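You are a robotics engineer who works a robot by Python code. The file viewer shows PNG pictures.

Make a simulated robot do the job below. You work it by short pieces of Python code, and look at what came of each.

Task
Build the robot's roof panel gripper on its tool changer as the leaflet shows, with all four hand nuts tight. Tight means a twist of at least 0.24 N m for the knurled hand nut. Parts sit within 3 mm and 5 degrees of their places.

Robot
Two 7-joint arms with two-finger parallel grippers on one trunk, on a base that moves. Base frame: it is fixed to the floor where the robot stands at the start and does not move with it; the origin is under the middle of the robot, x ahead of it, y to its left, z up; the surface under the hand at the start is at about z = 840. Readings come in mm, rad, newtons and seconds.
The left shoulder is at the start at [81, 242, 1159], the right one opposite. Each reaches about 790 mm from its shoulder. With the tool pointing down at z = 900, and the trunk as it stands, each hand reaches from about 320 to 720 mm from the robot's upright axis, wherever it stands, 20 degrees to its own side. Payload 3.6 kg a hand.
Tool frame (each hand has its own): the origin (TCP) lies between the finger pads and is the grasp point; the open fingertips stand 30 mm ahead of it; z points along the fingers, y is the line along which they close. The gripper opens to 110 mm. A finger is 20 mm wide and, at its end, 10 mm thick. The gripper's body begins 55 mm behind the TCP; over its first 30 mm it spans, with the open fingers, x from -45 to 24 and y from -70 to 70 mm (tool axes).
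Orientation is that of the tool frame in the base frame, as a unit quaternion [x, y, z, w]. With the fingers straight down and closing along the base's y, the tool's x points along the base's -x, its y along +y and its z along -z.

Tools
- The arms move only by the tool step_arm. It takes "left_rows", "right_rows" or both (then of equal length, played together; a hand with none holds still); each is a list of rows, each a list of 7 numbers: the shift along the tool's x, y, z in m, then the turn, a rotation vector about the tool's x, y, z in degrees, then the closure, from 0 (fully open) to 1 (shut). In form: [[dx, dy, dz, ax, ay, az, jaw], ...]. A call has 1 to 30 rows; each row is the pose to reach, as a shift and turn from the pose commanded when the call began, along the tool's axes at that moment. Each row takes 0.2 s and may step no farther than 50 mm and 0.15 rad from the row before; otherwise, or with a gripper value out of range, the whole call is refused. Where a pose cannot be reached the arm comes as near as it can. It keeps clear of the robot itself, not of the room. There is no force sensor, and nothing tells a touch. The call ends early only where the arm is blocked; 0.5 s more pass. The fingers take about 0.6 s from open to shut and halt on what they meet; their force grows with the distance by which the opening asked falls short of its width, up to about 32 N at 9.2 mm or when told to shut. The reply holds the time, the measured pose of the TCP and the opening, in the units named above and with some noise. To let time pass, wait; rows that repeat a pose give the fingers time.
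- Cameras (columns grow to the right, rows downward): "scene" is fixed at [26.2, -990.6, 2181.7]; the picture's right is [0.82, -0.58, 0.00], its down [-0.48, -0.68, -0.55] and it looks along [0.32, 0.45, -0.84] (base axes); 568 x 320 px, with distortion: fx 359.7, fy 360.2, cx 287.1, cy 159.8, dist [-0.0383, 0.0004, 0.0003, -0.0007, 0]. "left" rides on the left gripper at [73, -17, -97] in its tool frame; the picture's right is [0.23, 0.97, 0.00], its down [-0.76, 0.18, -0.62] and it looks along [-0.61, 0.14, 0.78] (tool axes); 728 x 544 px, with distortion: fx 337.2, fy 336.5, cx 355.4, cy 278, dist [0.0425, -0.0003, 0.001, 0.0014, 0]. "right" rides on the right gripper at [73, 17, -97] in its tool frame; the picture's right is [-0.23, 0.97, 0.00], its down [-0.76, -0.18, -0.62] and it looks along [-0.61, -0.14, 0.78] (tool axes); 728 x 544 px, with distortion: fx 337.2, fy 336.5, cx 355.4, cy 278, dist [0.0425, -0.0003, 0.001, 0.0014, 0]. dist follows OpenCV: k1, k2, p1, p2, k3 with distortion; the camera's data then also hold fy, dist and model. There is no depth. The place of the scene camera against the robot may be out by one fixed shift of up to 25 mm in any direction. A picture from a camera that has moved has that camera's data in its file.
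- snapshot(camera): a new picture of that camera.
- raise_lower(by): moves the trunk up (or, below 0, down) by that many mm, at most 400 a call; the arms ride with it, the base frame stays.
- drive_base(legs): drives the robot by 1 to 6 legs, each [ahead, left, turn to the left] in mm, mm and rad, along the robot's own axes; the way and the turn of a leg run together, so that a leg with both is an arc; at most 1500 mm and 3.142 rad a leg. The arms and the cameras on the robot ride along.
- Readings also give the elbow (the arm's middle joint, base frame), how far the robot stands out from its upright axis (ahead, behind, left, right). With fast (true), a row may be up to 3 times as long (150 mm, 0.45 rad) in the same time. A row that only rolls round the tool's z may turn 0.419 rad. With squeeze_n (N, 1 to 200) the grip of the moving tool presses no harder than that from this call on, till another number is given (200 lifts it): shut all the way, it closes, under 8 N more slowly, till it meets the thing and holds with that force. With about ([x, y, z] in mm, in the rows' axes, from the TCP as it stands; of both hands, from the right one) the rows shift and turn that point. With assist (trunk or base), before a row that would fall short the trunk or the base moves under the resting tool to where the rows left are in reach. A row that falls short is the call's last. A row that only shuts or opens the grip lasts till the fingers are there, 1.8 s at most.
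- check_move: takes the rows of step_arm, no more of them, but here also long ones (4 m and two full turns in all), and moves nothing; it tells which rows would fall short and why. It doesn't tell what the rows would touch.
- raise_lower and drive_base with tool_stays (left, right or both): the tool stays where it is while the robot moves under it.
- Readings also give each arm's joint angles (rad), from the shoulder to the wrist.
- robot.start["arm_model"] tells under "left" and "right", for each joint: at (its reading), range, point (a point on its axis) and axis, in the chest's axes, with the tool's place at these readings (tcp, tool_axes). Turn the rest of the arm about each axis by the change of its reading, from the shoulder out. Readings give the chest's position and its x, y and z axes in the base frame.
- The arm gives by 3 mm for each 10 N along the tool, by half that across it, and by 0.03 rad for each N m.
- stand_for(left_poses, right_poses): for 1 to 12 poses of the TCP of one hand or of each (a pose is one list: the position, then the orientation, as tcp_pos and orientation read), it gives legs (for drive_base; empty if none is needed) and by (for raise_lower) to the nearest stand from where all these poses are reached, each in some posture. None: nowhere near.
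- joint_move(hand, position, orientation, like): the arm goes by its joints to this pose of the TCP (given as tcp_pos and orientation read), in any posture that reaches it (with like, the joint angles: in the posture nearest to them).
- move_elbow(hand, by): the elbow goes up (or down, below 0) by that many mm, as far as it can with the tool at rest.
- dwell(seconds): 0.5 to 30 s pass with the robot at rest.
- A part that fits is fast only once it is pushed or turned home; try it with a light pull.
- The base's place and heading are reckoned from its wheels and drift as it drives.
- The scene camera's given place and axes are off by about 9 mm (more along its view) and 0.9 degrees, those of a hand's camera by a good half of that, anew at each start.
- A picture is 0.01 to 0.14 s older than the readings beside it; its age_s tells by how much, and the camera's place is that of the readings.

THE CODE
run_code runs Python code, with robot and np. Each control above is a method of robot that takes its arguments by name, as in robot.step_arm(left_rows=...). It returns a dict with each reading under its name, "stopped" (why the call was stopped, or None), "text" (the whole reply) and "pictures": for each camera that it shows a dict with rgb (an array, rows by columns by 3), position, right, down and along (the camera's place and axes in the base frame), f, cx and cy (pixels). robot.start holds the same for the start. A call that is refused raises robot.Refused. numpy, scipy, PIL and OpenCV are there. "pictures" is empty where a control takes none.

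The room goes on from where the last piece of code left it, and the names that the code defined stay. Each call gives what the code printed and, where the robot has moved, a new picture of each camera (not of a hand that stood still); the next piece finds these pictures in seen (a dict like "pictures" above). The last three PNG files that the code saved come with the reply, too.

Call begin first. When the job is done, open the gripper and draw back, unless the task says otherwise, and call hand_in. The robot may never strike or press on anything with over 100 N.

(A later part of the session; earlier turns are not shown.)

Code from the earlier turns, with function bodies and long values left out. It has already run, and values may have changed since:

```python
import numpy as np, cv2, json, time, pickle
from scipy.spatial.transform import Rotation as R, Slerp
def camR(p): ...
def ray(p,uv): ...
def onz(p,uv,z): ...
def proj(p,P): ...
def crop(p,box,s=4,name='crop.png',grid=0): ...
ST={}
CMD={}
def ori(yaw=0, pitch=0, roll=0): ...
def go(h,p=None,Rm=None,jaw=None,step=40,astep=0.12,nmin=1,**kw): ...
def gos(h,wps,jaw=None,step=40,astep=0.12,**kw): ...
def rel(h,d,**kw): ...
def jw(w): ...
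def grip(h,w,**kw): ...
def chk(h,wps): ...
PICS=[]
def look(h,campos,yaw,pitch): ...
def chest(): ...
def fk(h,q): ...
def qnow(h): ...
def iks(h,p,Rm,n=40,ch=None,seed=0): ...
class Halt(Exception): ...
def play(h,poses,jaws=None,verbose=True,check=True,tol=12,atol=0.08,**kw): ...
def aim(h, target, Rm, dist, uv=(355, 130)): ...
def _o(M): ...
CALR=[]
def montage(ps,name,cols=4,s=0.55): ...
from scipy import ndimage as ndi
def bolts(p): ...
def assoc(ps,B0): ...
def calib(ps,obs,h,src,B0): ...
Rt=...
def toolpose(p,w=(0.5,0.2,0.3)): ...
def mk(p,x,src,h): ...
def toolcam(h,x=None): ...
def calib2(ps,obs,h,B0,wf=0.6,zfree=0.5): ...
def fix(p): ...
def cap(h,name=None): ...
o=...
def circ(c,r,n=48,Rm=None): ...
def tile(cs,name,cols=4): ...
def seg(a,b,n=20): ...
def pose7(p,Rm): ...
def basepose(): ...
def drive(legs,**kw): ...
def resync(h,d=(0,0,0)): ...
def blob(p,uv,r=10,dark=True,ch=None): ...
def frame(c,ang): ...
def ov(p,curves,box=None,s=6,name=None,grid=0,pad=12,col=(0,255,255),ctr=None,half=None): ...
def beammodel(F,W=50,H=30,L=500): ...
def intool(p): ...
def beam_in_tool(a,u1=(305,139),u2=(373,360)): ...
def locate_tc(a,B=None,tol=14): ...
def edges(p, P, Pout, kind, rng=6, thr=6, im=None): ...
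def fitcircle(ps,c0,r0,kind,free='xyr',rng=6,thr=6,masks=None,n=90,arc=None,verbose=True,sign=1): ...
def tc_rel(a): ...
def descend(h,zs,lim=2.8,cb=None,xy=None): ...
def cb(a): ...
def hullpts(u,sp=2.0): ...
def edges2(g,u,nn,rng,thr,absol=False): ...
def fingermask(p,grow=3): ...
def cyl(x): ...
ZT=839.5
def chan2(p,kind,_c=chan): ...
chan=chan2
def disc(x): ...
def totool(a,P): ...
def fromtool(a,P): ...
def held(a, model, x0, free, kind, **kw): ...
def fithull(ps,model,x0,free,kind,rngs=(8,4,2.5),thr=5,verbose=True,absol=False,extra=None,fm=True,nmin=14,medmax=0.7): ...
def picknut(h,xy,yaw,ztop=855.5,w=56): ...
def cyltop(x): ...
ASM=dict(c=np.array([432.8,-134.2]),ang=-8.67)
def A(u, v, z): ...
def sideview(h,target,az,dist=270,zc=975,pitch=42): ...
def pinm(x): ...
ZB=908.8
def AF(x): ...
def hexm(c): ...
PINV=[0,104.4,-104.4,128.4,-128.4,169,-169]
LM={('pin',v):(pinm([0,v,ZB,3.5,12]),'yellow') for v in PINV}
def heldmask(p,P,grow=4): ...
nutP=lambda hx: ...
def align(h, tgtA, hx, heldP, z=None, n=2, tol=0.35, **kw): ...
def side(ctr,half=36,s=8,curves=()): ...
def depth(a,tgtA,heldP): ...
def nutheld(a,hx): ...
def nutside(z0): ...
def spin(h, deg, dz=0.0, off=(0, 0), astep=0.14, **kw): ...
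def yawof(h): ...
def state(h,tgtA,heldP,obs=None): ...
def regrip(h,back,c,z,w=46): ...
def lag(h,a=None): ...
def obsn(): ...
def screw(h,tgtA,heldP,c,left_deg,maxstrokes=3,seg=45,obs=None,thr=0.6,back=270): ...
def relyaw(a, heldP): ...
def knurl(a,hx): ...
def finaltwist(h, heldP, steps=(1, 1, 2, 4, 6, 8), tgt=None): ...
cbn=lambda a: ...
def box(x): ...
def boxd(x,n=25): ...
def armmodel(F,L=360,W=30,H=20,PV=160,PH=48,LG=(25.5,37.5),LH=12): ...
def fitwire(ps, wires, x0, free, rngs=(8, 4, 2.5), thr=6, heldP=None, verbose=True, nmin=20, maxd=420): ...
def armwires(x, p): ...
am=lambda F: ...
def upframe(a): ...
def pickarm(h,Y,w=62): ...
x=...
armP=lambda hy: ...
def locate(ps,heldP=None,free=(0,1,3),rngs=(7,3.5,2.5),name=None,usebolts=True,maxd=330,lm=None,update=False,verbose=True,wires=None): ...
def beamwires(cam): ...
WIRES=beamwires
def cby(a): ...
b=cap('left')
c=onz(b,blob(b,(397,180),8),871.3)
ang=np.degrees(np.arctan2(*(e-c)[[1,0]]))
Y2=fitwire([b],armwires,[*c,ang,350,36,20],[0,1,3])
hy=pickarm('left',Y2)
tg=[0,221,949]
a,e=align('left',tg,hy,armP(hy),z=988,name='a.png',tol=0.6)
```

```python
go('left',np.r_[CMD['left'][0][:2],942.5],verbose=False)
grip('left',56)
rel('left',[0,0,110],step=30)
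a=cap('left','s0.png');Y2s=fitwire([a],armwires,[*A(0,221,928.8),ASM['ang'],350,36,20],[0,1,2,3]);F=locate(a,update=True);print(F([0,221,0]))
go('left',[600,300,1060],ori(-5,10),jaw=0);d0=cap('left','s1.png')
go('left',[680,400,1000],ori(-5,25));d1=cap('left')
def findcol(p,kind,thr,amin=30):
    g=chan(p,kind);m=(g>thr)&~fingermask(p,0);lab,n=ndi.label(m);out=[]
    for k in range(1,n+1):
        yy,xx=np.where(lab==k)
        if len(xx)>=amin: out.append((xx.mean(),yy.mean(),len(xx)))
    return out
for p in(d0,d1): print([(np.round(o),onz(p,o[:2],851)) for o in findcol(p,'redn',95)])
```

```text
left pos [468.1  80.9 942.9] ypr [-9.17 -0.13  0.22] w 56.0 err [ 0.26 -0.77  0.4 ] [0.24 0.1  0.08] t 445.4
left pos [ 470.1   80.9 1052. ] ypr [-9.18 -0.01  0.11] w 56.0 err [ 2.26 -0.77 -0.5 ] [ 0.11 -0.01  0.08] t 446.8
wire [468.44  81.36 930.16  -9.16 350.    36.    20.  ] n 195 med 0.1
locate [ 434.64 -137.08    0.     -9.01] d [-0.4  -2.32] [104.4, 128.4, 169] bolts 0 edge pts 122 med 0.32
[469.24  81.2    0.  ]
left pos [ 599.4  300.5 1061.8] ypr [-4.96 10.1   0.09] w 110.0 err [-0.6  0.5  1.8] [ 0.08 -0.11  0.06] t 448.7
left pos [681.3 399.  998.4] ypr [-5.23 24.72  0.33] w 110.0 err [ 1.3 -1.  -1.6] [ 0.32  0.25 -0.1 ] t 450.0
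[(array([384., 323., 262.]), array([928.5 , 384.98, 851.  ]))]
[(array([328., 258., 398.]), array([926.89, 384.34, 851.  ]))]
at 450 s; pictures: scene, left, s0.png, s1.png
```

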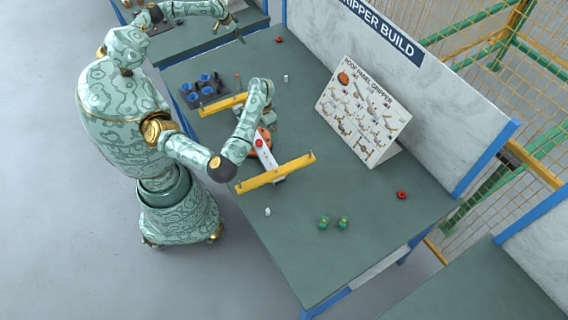

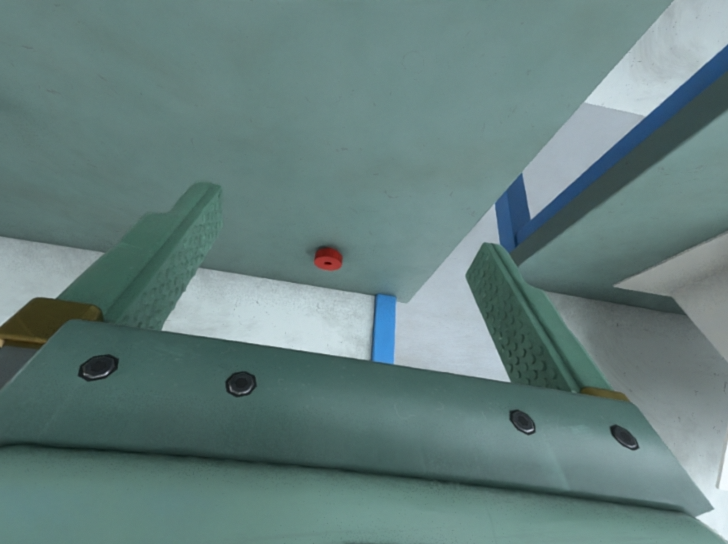

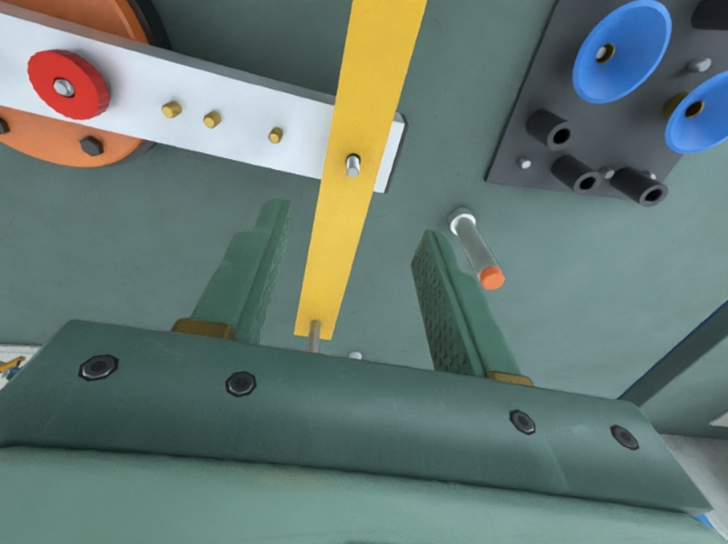

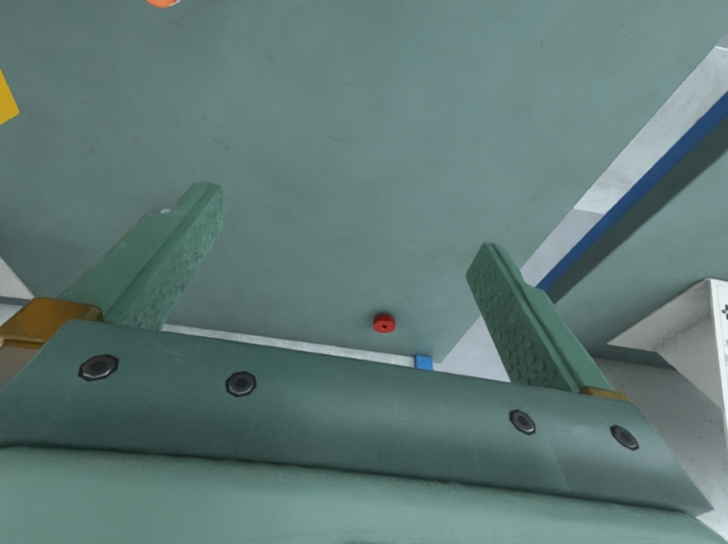

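```python
def chest_at(bx,by,th,dz=0):
    b0,R0=basepose();c,C=chest();Rn=R.from_euler('z',th,degrees=True);Q=Rn*R0.inv()
    return Q.apply(c-b0)+[bx,by,dz],Q.as_matrix()@C
def reach(h,p,Rm,ch,n=10):
    o=iks(h,p,Rm,n=n,ch=ch);return (round(float(o[0][1]),2),o[0][0]) if o else None
for bx,by,th in((20,150,0),(20,200,-30),(20,280,-50),(50,280,-50),(20,330,-70),(50,330,-70)):
    ch=chest_at(bx,by,th);sh=ch[0]+ch[1]@np.array([19.4,241.8,0]);print((bx,by,th),'shoulder',sh,[(t,reach('left',[927-30*np.sin(np.radians(t))*0.6,384,875],ori(0,t),ch,6)) for t in(0,15,30,45)])
for t in(15,30,45):
    print(t,robot.stand_for(left_poses=[pose7([920,384,875],ori(0,t)),pose7([910,384,930],ori(0,t))])['text'])
q=fix(CALR[5]);print(q['position']);crop(fix(CALR[10]),(0,0,260,200),4,'a.png',grid=20);
```

```text
(20, 150, 0) shoulder [  98.91  393.38 1167.6 ] [(0, None), (15, None), (30, None), (45, None)]
(20, 200, -30) shoulder [ 210.03  371.32 1167.6 ] [(0, None), (15, None), (30, None), (45, (0.54, array([ 1.36,  0.25,  1.4 ,  0.58, -0.6 , -0.79, -0.29])))]
(20, 280, -50) shoulder [ 257.16  375.99 1167.6 ] [(0, None), (15, None), (30, (0.71, array([ 1.11,  0.57,  1.02,  0.74, -0.04, -1.38,  0.15]))), (45, (1.03, array([ 0.59,  0.7 ,  0.5 ,  1.07,  0.52, -1.21,  0.51])))]
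(50, 280, -50) shoulder [ 287.16  375.99 1167.6 ] [(0, None), (15, (0.46, array([ 1.2 ,  0.7 ,  0.82,  0.49,  0.1 , -1.63,  0.36]))), (30, (1.0, array([ 0.69,  0.72,  0.51,  1.03,  0.68, -1.59,  0.59]))), (45, (1.05, array([ 0.46,  0.65,  0.56,  1.27,  0.56, -1.31,  0.59])))]
(20, 330, -70) shoulder [ 275.69  339.09 1167.6 ] [(0, None), (15, None), (30, (0.88, array([ 0.83,  0.79,  1.42,  0.92,  0.04, -1.49,  0.08]))), (45, (1.15, array([ 0.14,  0.75,  1.08,  1.18,  0.61, -1.26,  0.49])))]
(50, 330, -70) shoulder [ 305.69  339.09 1167.6 ] [(0, None), (15, (0.72, array([ 0.87,  0.9 ,  1.35,  0.75,  0.08, -1.77,  0.27]))), (30, (1.12, array([ 0.13,  0.84,  1.05,  1.15,  0.84, -1.63,  0.64]))), (45, (1.06, array([ 0.08,  0.66,  1.12,  1.37,  0.63, -1.35,  0.54])))]
15 legs: [[150.0, 75.0, 0.0], [0.0, 0.0, -1.047]]
by: 100.0
30 legs: [[150.0, 75.0, 0.0], [0.0, 0.0, -1.047]]
by: 100.0
45 legs: [[75.0, 150.0, 0.0], [0.0, 0.0, -1.047]]
by: 0.0
[ 349.63  -87.15 1130.09]
at 450 s; pictures: scene, a.png
```

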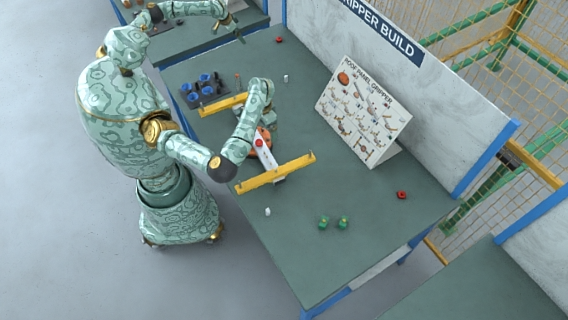

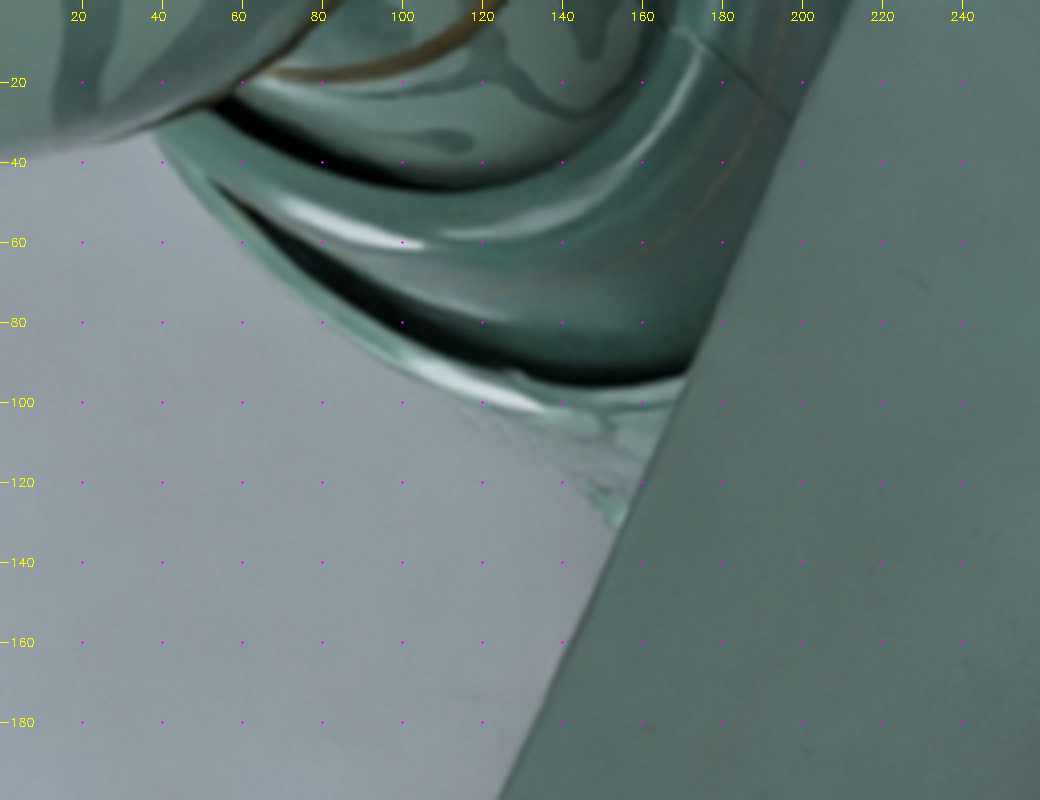

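```python
go('left',[470,400,1080],ori(0,0))
p,Rm=look('right',[110,-500,930],90,15);print(p)
try:
    gos('right',[([250,-480,1100],ori(60,0)),([110,-430,1050],Rm),(p,Rm)])
    a=cap('right');crop(a['rgb'][::-1,::-1],(100,120,628,544),2.2,'a.png')
except Halt: pass
```

```text
left pos [ 470.3  399.6 1079.4] ypr [-0.11  0.46 -0.23] w 110.0 err [ 0.3 -0.4 -0.6] [-0.23 -0.46 -0.11] t 451.6
[ 109.82 -402.5   855.7 ]
right pos [ 108.9 -400.3  854. ] ypr [103.87  14.74  -3.37] w 109.8 err [-0.92  2.2  -1.7 ] [0.11 0.17 0.21] t 457.6
at 458 s; pictures: scene, right, left, a.png
```

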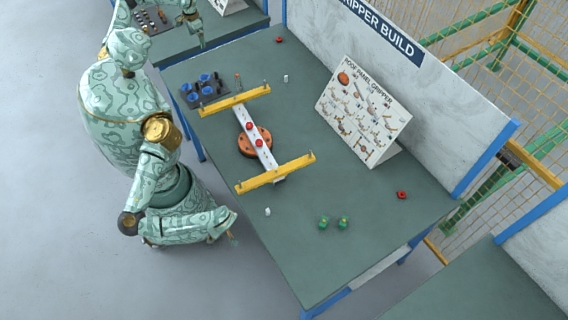

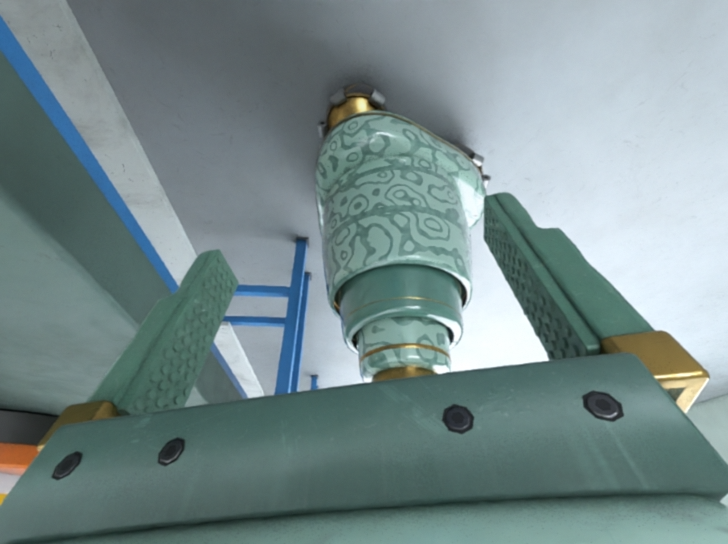

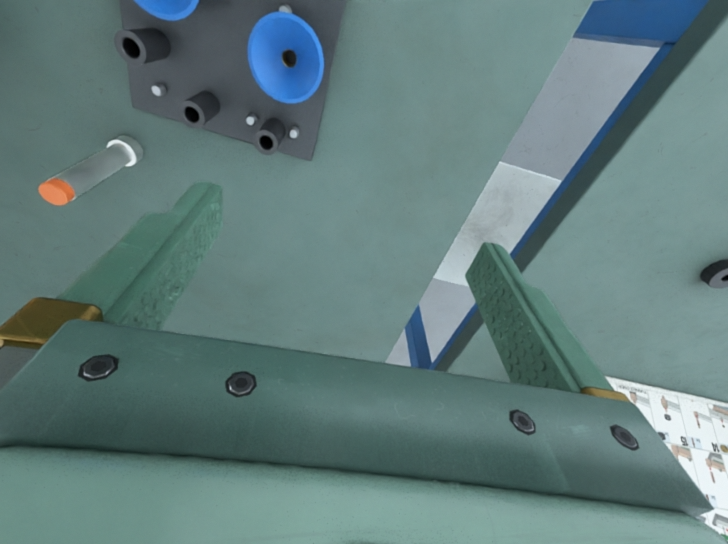

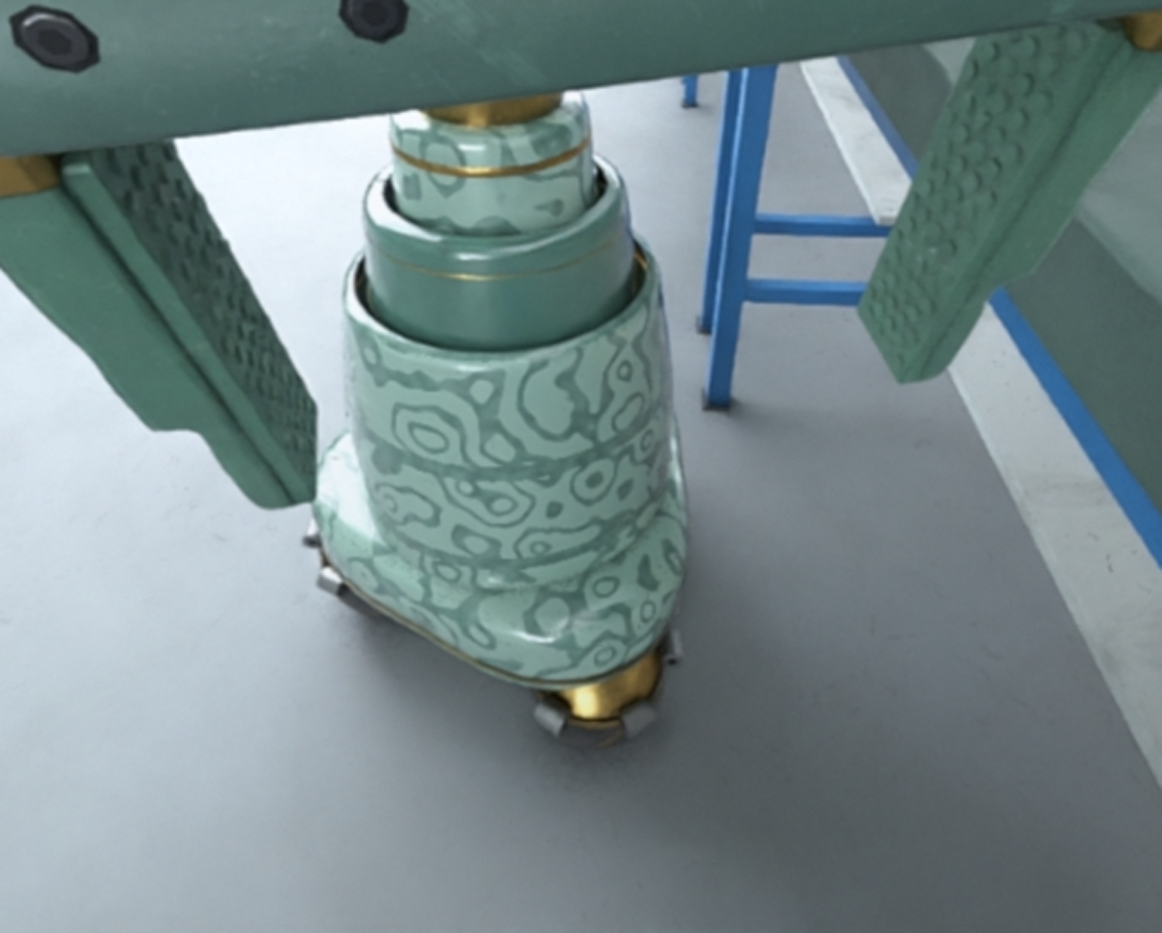

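```python
def ony(p,uv,y):
    d=ray(p,uv)[0];return p['position']+d*(y-p['position'][1])/d[1]
for uv in((360,360),(450,358),(342,330),(463,322),(327,290),(472,275),(316,190)): print(uv,ony(a,uv,128))
print('leg',onz(a,(302,238),0),'shelf',onz(a,(70,0),200))
p,Rm=look('right',[110,-500,930],90,50)
go('right',p,Rm);a=cap('right');crop(a,(200,100,600,400),3,'a.png',grid=20);
```

```text
(360, 360) [ 93.74 128.   666.12]
(450, 358) [-82.75 128.   660.54]
(342, 330) [130.52 128.   601.29]
(463, 322) [-123.26  128.    580.64]
(327, 290) [166.6  128.   501.78]
(472, 275) [-166.96  128.    457.5 ]
(316, 190) [214.64 128.   161.26]
leg [314.48 503.96  -0.  ] shelf [ 583.88 -291.7   200.  ]
!!! NOT MOVED: right hand would fall short: row 6 (row 6: joint 5 at its end (1 is at the shoulder); short by 8.0 mm and 0.07 rad; another posture of the arm reaches the last pose; with assist the robot looks for a place from which the rows are in reach)
Traceback (most recent call last):
  File "code78", line 7, in <module>
    go('right',p,Rm);a=cap('right');crop(a,(200,100,600,400),3,'a.png',grid=20);
    ~~^^^^^^^^^^^^^^
Halt
at 458 s; pictures: scene
```

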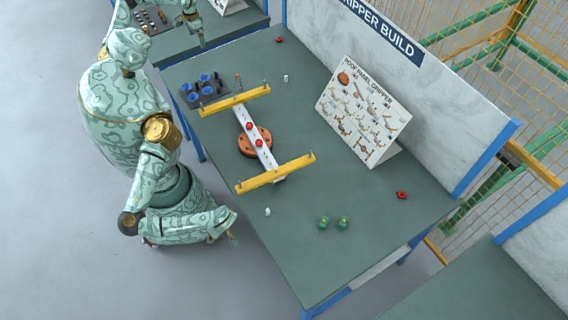

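```python
p,Rm=look('right',[110,-500,950],90,40)
go('right',p,Rm);a=cap('right');crop(a,(200,150,600,400),3,'a.png',grid=20);
```

```text
right pos [ 108.5 -379.8  923.1] ypr [107.18  38.84 -10.96] w 109.8 err [-1.32  0.43 -0.77] [ 0.12 -0.02  0.05] t 458.9
at 459 s; pictures: scene, right, a.png
```

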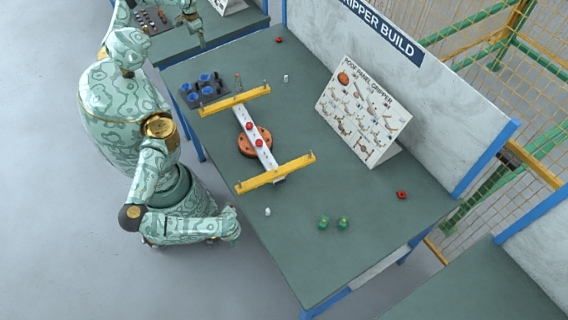

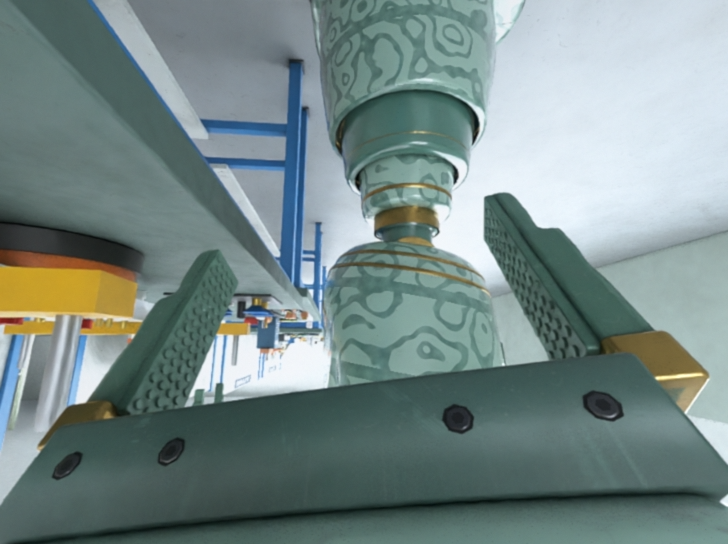

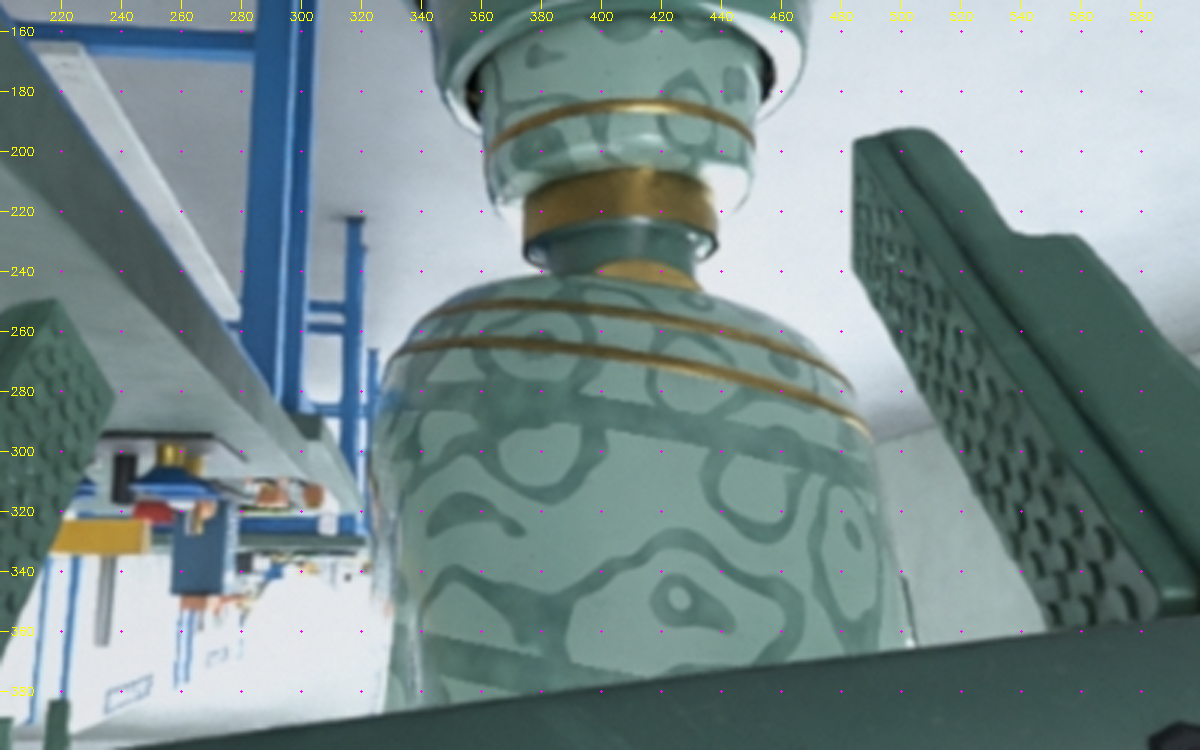

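```python
gos('right',[([110,-400,1000],ori(100,15)),([250,-420,1100],ori(60,0)),([400,-200,1120],ori(0))]);print(qnow('right'))
go('left',[470,450,1100],ori(0))
drive([[5,150,0],[0,0,float(np.radians(-50))]]);resync('left');resync('right');print(ST['robot x, y, heading'])
```

```text
right pos [ 399.4 -198.9 1116.8] ypr [-0.23 -0.11 -0.  ] w 109.8 err [-0.6  1.1 -3.2] [ 0.    0.11 -0.23] t 463.4
[ 0.02  2.34  0.27  2.09  2.72 -1.5   1.01]
left pos [ 469.8  449.2 1098.8] ypr [-0.11  0.   -0.34] w 110.0 err [-0.2 -0.8 -1.2] [-0.34  0.   -0.11] t 464.3
['t: 467.8', 'trunk travel left (down, up): [-277.0, 486.0]', 'robot x, y, heading: [12.6, 280.6, -0.888]', 'stands out: [514.0, 307.0, 570.0, 540.0]'] None
left pos [ 553.6  121.9 1098.8] ypr [-51.29   0.15  -0.05] w 110.0 err [-0.49 -3.3  -1.2 ] [-0.15 -0.05 -0.35] t 467.8
right pos [   5.4 -231.3 1118.6] ypr [-51.18   0.11   0.31] w 109.8 err [ 0.11 -1.23 -1.4 ] [ 0.11 -0.31 -0.25] t 467.8
left pos [ 554.   122.4 1098.7] ypr [-51.18   0.15  -0.05] w 110.0 err [ 0.4  0.5 -0.1] [-0.15 -0.05 -0.25] t 468.2
right pos [   5.4 -231.  1118.8] ypr [-51.18   0.1    0.05] w 109.8 err [ 0.8 -0.1  0.9] [-0.05 -0.1  -0.25] t 469.1
[12.6, 280.6, -0.888]
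at 469 s; pictures: scene, right, left
```

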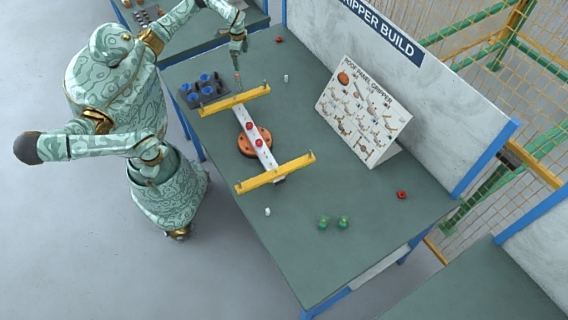

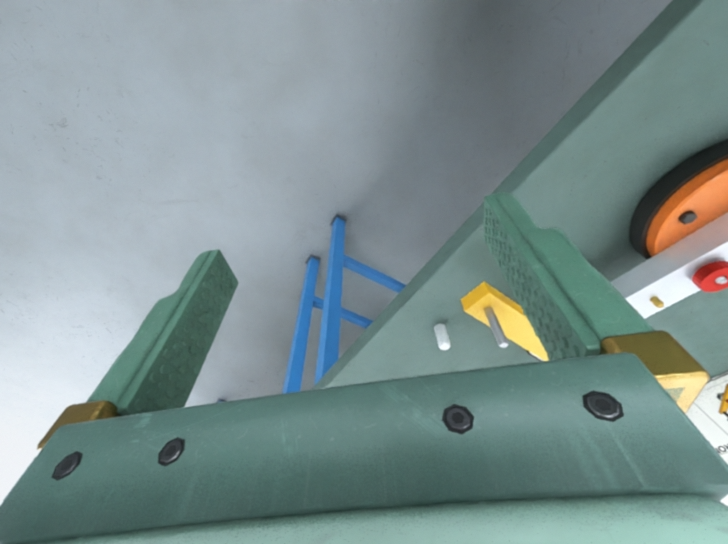

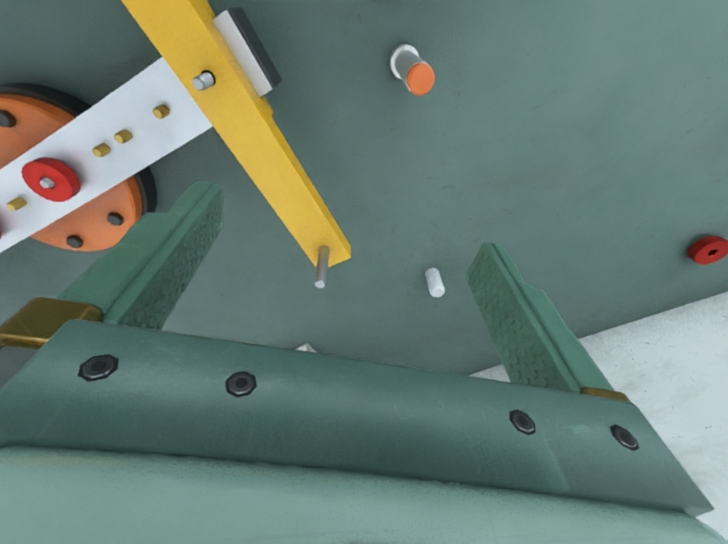

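```python
a=cap('left');F=locate(a,update=True,rngs=(12,5,2.5))
Rt=ori(0,30)
print(chk('left',[([700,330,1050],ori(-10,15)),([880,384,930],Rt),([917,384,873.5],Rt)]))
gos('left',[([700,330,1050],ori(-10,15)),([880,384,930],Rt)],jaw=jw(60));print(qnow('left'),ST['left_elbow'])
a=cap('left');o=findcol(a,'redn',95,200);print(o);c=onz(a,o[0][:2],851);x=fithull([a],disc,[c[0],c[1],855.5,17],[0,1],'R',rngs=(10,6,3,2.5),nmin=40)
ov(a,[disc(x)],ctr=x[:3],half=60,s=5,name='a.png');
```

```text
!!! no landmarks
Traceback (most recent call last):
  File "code81", line 2, in <module>
    a=cap('left');F=locate(a,update=True,rngs=(12,5,2.5))
                    ~~~~~~^^^^^^^^^^^^^^^^^^^^^^^^^^^^^^^
  File "code69", line 34, in locate
    if not E and not BO and not EW: print('!!! no landmarks');raise Halt()
                                                              ^^^^^^^^^^^^
Halt
at 469 s; pictures: none, as the robot has not moved
```

```python
F=locate(a,update=True,rngs=(12,5,2.5),maxd=480)
Rt=ori(0,30)
print(chk('left',[([700,330,1050],ori(-10,15)),([880,384,930],Rt),([917,384,873.5],Rt)]))
gos('left',[([700,330,1050],ori(-10,15)),([880,384,930],Rt)],jaw=jw(60));print(qnow('left'),ST['left_elbow'])
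a=cap('left');o=findcol(a,'redn',95,200);print(o);c=onz(a,o[0][:2],851);x=fithull([a],disc,[c[0],c[1],855.5,17],[0,1],'R',rngs=(10,6,3,2.5),nmin=40)
ov(a,[disc(x)],ctr=x[:3],half=60,s=5,name='a.png');
```

```text
!!! no landmarks
Traceback (most recent call last):
  File "code82", line 2, in <module>
    F=locate(a,update=True,rngs=(12,5,2.5),maxd=480)
  File "code69", line 34, in locate
    if not E and not BO and not EW: print('!!! no landmarks');raise Halt()
                                                              ^^^^^^^^^^^^
Halt
at 469 s; pictures: none, as the robot has not moved
```

```python
print(a['position'],PICS[a['id']]['position'],a['tool'][0],a['cmd'][0],a['tcp'][0],ASM)
F=AF([*ASM['c'],0,ASM['ang']])
ov(a,[F(P)[::2] for P,_ in LM.values()]+[F(P) for P,_,_ in WIRES(None)],box=(0,0,728,400),s=2,name='a.png');
```

```text
[ 493.26  169.32 1196.01] [ 494.6  170.5 1195.1] [ 554.18  122.58 1098.35] [ 553.6  121.9 1098.8] [ 554.4  122.4 1098. ] {'c': array([ 434.64, -137.08]), 'ang': np.float64(-9.006615029923221)}
at 469 s; pictures: a.png
```

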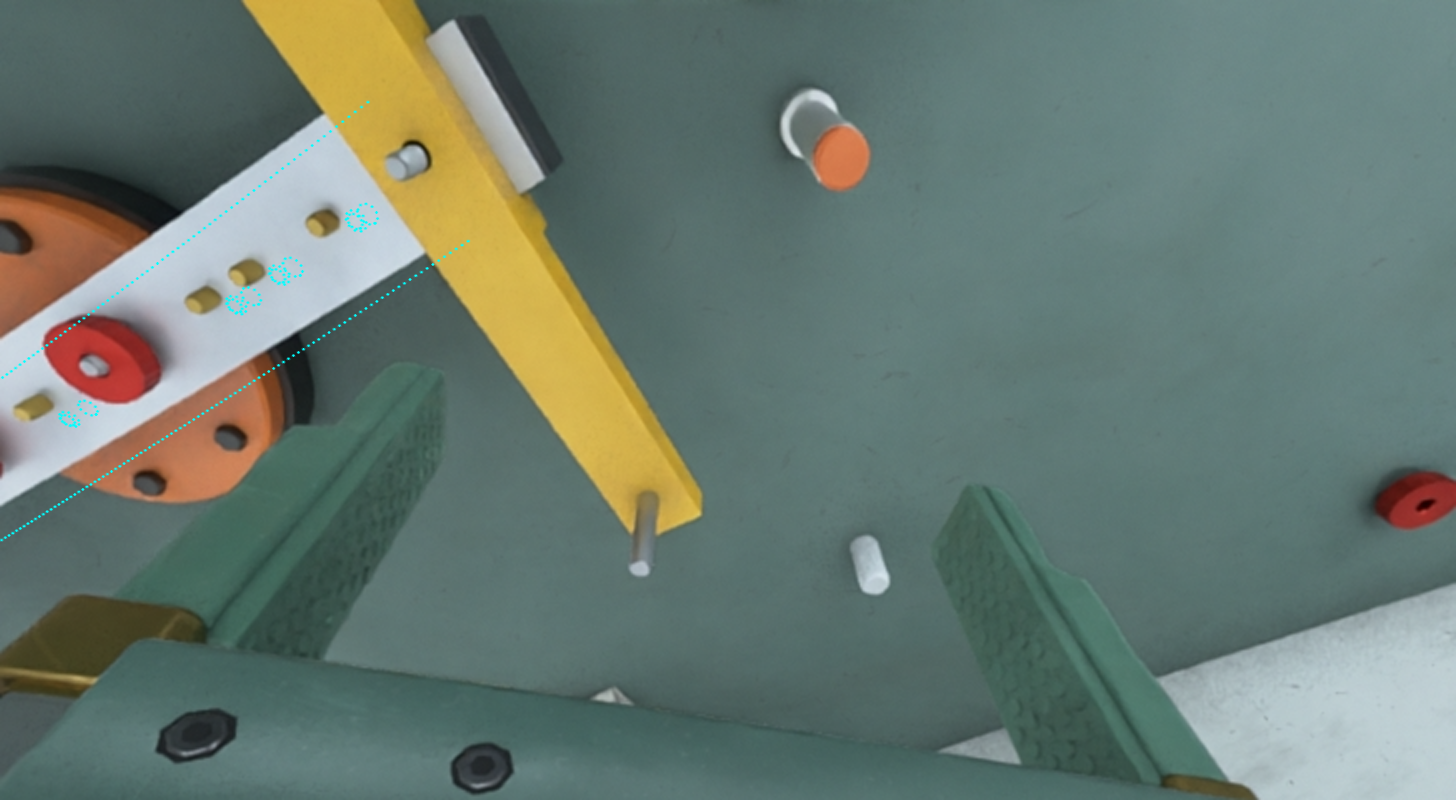

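```python
def toA(P,asm=None):
    asm=asm or ASM;P=np.array(P,float);return np.r_[R.from_euler('z',-asm['ang'],degrees=True).apply(np.r_[P[:2]-asm['c'],0])[:2],P[2:]]
OBJ={'nutD':toA([927,384.5,855.5])}
def coarse(a,rng=30,arng=3,update=True):
    g=ndi.gaussian_filter(chan(a,'yellow'),1.5);l=ndi.gaussian_filter(chan(a,'B'),1.5);rd=ndi.gaussian_filter(chan(a,'red'),2);m=fingermask(a)
    pins=np.array([[0,v,ZB+6] for v in PINV]);side_=np.array([[s*14,v,ZB] for v in PINV for s in(1,-1)]);nuts=np.array([[s*10,v+t*0,925] for v in(52,-52) for s in(1,-1) for t in(0,)]+[[0,v+t*10,925] for v in(52,-52) for t in(1,-1)])
    F0=AF([*ASM['c'],0,ASM['ang']]);best=(-1e9,None)
    piv=onz(a,(355,150),ZB)
    def samp(im,U):
        ok=(U[...,0]>0)&(U[...,0]<727)&(U[...,1]>0)&(U[...,1]<543);ix=np.clip(U[...,0],0,727).round().astype(int);iy=np.clip(U[...,1],0,543).round().astype(int);return im[iy,ix]*(ok&~m[iy,ix])
    D=np.array([[dx,dy,0] for dx in np.arange(-rng,rng+1,2) for dy in np.arange(-rng,rng+1,2)],float)
    for da in np.arange(-arng,arng+.1,1):
        Q=R.from_euler('z',da,degrees=True);T=lambda P:Q.apply(F0(P)-piv)+piv
        def S(im,P):
            W=T(P);cc=(W-a['position'])@camR(a);W=W[(cc[:,2]>40)&(np.hypot(cc[:,0],cc[:,1])<1.5*cc[:,2])]
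            if not len(W): return 0
            return samp(im,proj(a,(W[None]+D[:,None]).reshape(-1,3)).reshape(len(D),-1,2)).sum(1)
        sc=S(np.clip(g,0,90),pins)*2-S(np.clip(g,0,90),side_)+0.2*S(l,side_)+0.3*S(np.clip(rd,0,100),nuts);k=np.argmax(sc)
        if sc[k]>best[0]: best=(sc[k],(T([[0,0,0]])[0][:2]+D[k][:2],ASM['ang']+da))
    print('coarse',best[0].round(),best[1][0]-ASM['c'],best[1][1]-ASM['ang'])
    if update: ASM['c'],ASM['ang']=best[1]
coarse(a);F=locate(a,update=True,rngs=(6,4,2.5),maxd=480,name='a.png')
OBJ['cap2']=toA(np.r_[onz(a,(432,274),ZT)[:2],ZT]);OBJ['sensor']=toA(np.r_[onz(a,(405,61),ZT+8)[:2],ZT])
print(A(*OBJ['nutD']),onz(a,(712,252),855.5),A(*OBJ['cap2']),A(*OBJ['sensor']))
```

```text
coarse 1047.0 [-12.36 -15.67] -1.0
locate [ 422.29 -149.23    0.    -10.69] d [0.02 3.51] [0, 104.4, 128.4, 169] bolts 0 edge pts 141 med 0.22
[929.77 357.65 855.5 ] [932.15 358.01 855.5 ] [774.96  82.6  839.5 ] [549.21 181.87 839.5 ]
at 469 s; pictures: a.png
```

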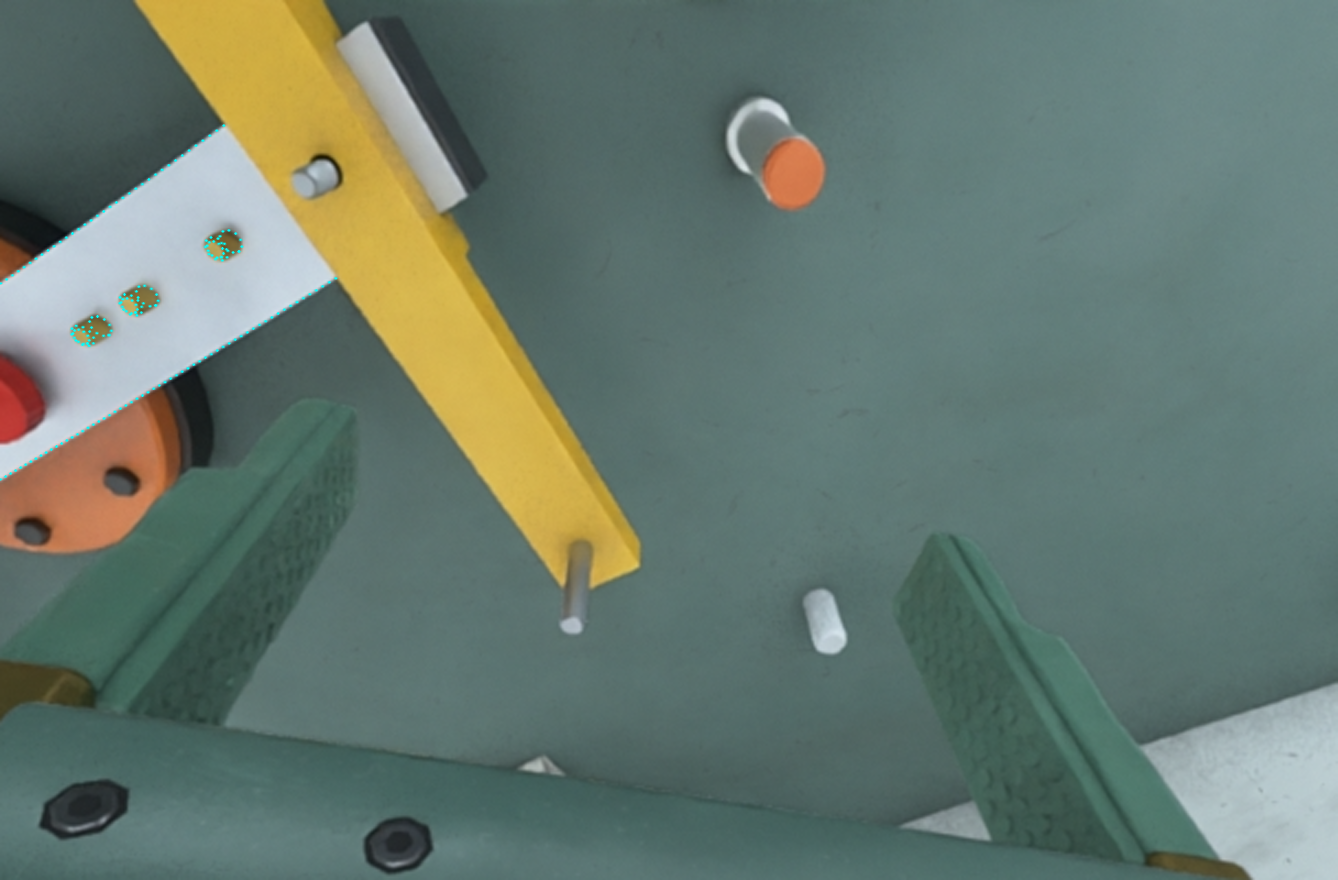

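```python
Rt=ori(-2,30)
print(chk('left',[([700,310,1050],ori(-10,15)),([885,358,930],Rt),([921,358,873.5],Rt)]))
gos('left',[([700,310,1050],ori(-10,15)),([885,358,930],Rt)],jaw=jw(60));print(qnow('left'),ST['left_elbow'])
a=cap('left');o=findcol(a,'redn',95,200);print(o);c=onz(a,o[0][:2],851);x=fithull([a],disc,[c[0],c[1],855.5,17],[0,1],'R',rngs=(10,6,3,2.5),nmin=40)
ov(a,[disc(x)],ctr=x[:3],half=60,s=5,name='a.png');
```

```text
every row is in reach
left pos [885.6 355.9 929.3] ypr [-2.19 30.02 -0.24] w 59.4 err [ 0.6 -2.1 -0.7] [-0.21 -0.01 -0.31] t 472.9
[ 1.83  1.37 -1.96  1.09  1.66 -1.03  0.98] [541.1, 490.3, 1163.2]
[(np.float64(359.48920863309354), np.float64(180.36352094794753), 2363)]
fit [932.93 358.71 855.5   17.  ] n [75] med 0.53
at 473 s; pictures: scene, left, a.png
```

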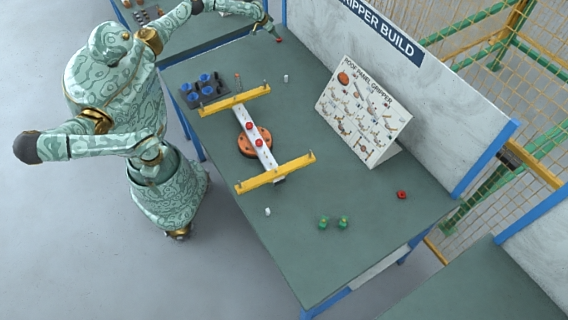

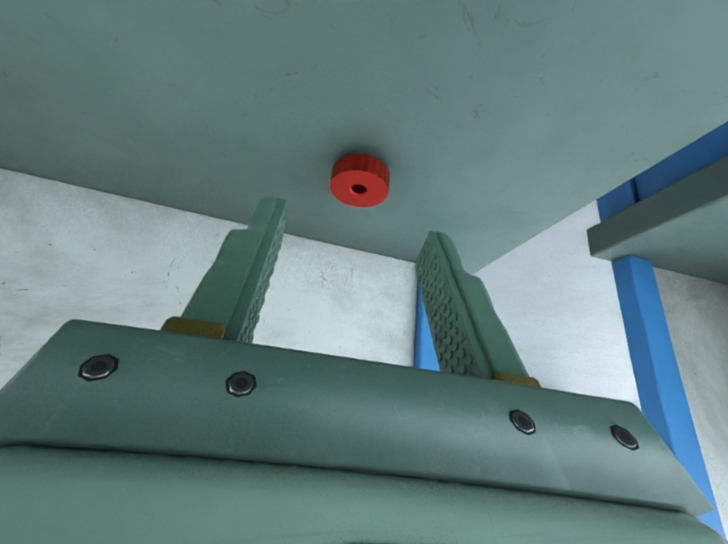

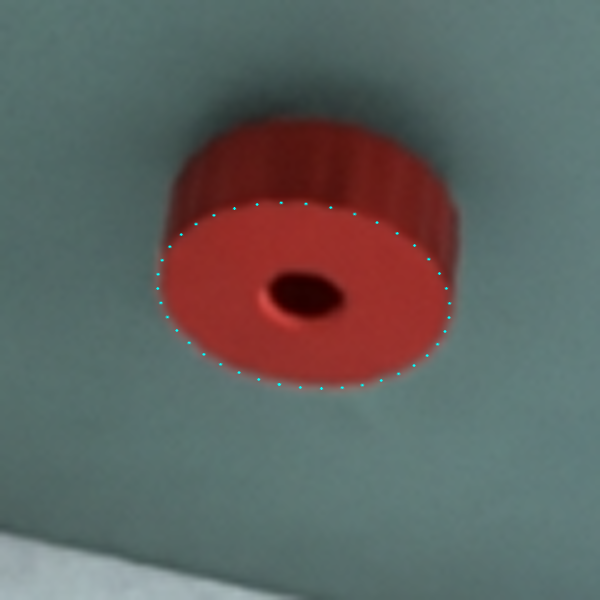

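```python
go('left',[921,359,895],step=15)
a=cap('left');x=fithull([a],cyltop,[*x[:3],17,10.8],[0,1,2],'redn',rngs=(6,3,2.5),nmin=40);x=fithull([a],cyltop,[x[0],x[1],855.5,17,10.8],[0,1],'redn',rngs=(6,3,2.5),nmin=40);print(totool(a,x[:3]),a['tool'][0])
go('left',[x[0]-9,x[1]+0.3,874.5],step=10)
a=cap('left','s0.png');x=fithull([a],cyltop,x,[0,1,2],'redn',rngs=(6,3,2.5),nmin=40);print(totool(a,x[:3]),a['tool'][0])
grip('left',0)
rel('left',[-10,0,45],step=15)
```

```text
left pos [920.4 358.9 893.7] ypr [-2.19 30.02 -0.24] w 59.4 err [-0.6 -0.1 -1.3] [-0.21 -0.01 -0.31] t 474.5
fit [931.74 358.63 855.99  17.    10.8 ] n [118] med 0.14
fit [932.35 358.7  855.5   17.    10.8 ] n [117] med 0.22
[ 8.96 -0.18 39.46] [920.39 359.43 894.15]
left pos [924.  360.2 875.4] ypr [-1.93 30.13 -0.31] w 59.4 err [0.65 1.2  0.9 ] [-0.27 -0.12 -0.09] t 475.5
fit [931.63 358.21 856.45  17.    10.8 ] n [123] med 0.23
[ 2.81 -1.14 20.28] [923.95 359.69 875.4 ]
left pos [923.8 360.1 875. ] ypr [-2.06 30.13 -0.28] w 32.2 err [0.45 1.1  0.5 ] [-0.24 -0.12 -0.2 ] t 476.1
left pos [912.1 360.7 920.6] ypr [-2.06 30.13 -0.28] w 32.2 err [-1.25  1.7   1.1 ] [-0.24 -0.12 -0.2 ] t 477.3
at 477 s; pictures: scene, left, s0.png
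```

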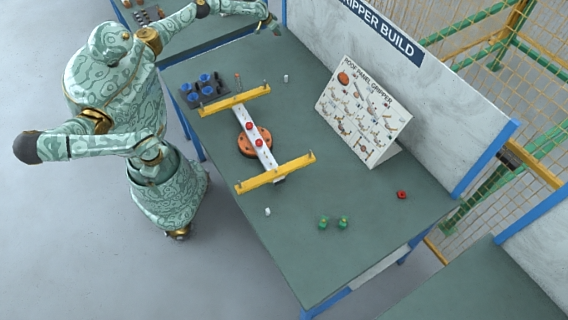

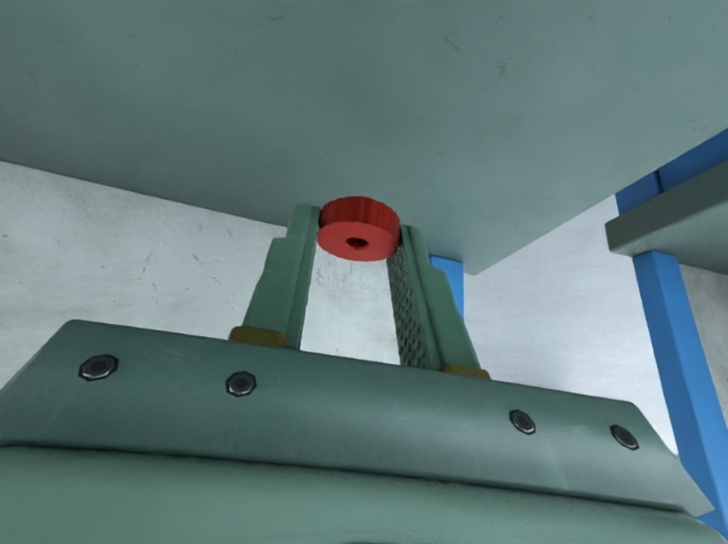

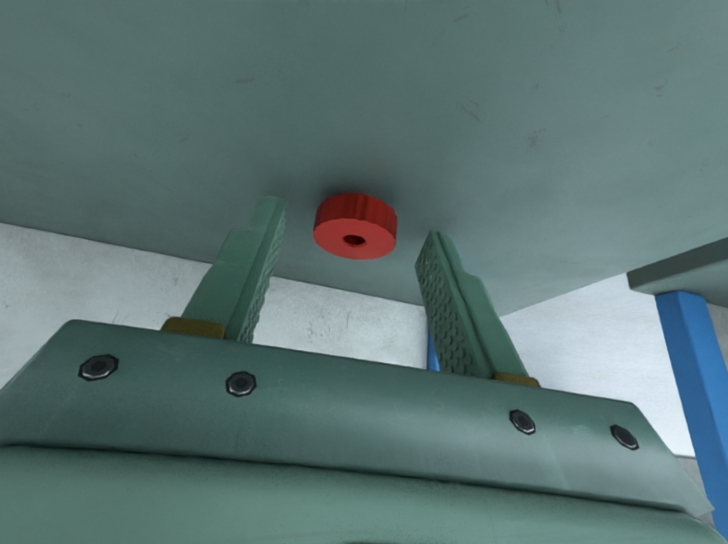

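```python
go('left',[700,370,920],step=30)
descend('left',[885,878,875.5,874],lim=2.5)
grip('left',56)
gos('left',[([685,370,915],None),([700,370,930],ori(-2,0))],step=20)
a=cap('left');o=findcol(a,'redn',95,200);c=onz(a,o[0][:2],853);print(c)
hx=picknut('left',c[:2],-2)
```

```text
left pos [701.3 369.9 921.8] ypr [-2.03 30.16 -0.4 ] w 32.2 err [ 1.3 -0.1  1.8] [-0.35 -0.15 -0.23] t 479.3
z 885.0 lag [0.67 0.87 0.19] [-0.28 -0.11 -0.11] w 32.2 
z 878.0 lag [ 0.37  0.46 -0.13] [-0.23 -0.05 -0.22] w 32.2 
z 875.5 lag [ 1.37 -0.09 -0.72] [-0.18 -0.05 -0.19] w 32.2 
z 874.0 lag [0.9  0.76 1.42] [-0.28 -0.22 -0.12] w 32.2 
left pos [700.  370.4 872.5] ypr [-2.16 29.68  0.1 ] w 56.4 err [ 0.   0.4 -1.5] [ 0.1   0.31 -0.11] t 482.5
left pos [699.9 369.3 930. ] ypr [-1.83 -0.23 -0.12] w 56.4 err [-0.1 -0.7  0. ] [-0.11  0.23  0.17] t 484.6
[707.61 370.36 853.  ]
fit [708.14 370.06 855.97  17.  ] n [103] med 0.16
fit [708.36 370.1  855.5   17.  ] n [103] med 0.18
in tool [-1.18 -0.48 53.16]
left pos [709.2 370.3 874.7] ypr [-1.83 -0.11 -0.  ] w 56.4 err [0.43 0.46 0.2 ] [0.   0.11 0.17] t 486.9
fit [708.86 370.22 855.95  17.  ] n [119] med 0.23
in tool [-0.15 -0.08 18.57]
left pos [708.9 370.4 875. ] ypr [-1.83 -0.11 -0.  ] w 32.3 err [0.13 0.56 0.5 ] [0.   0.11 0.17] t 487.7
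left pos [710.7 371.  917.1] ypr [-1.83 -0.11 -0.  ] w 32.3 err [1.93 1.16 2.6 ] [0.   0.11 0.17] t 488.5
fit [  0.06  -0.12 -18.59  17.  ] n [66] med 0.17
at 489 s; pictures: scene, left, a.png
```

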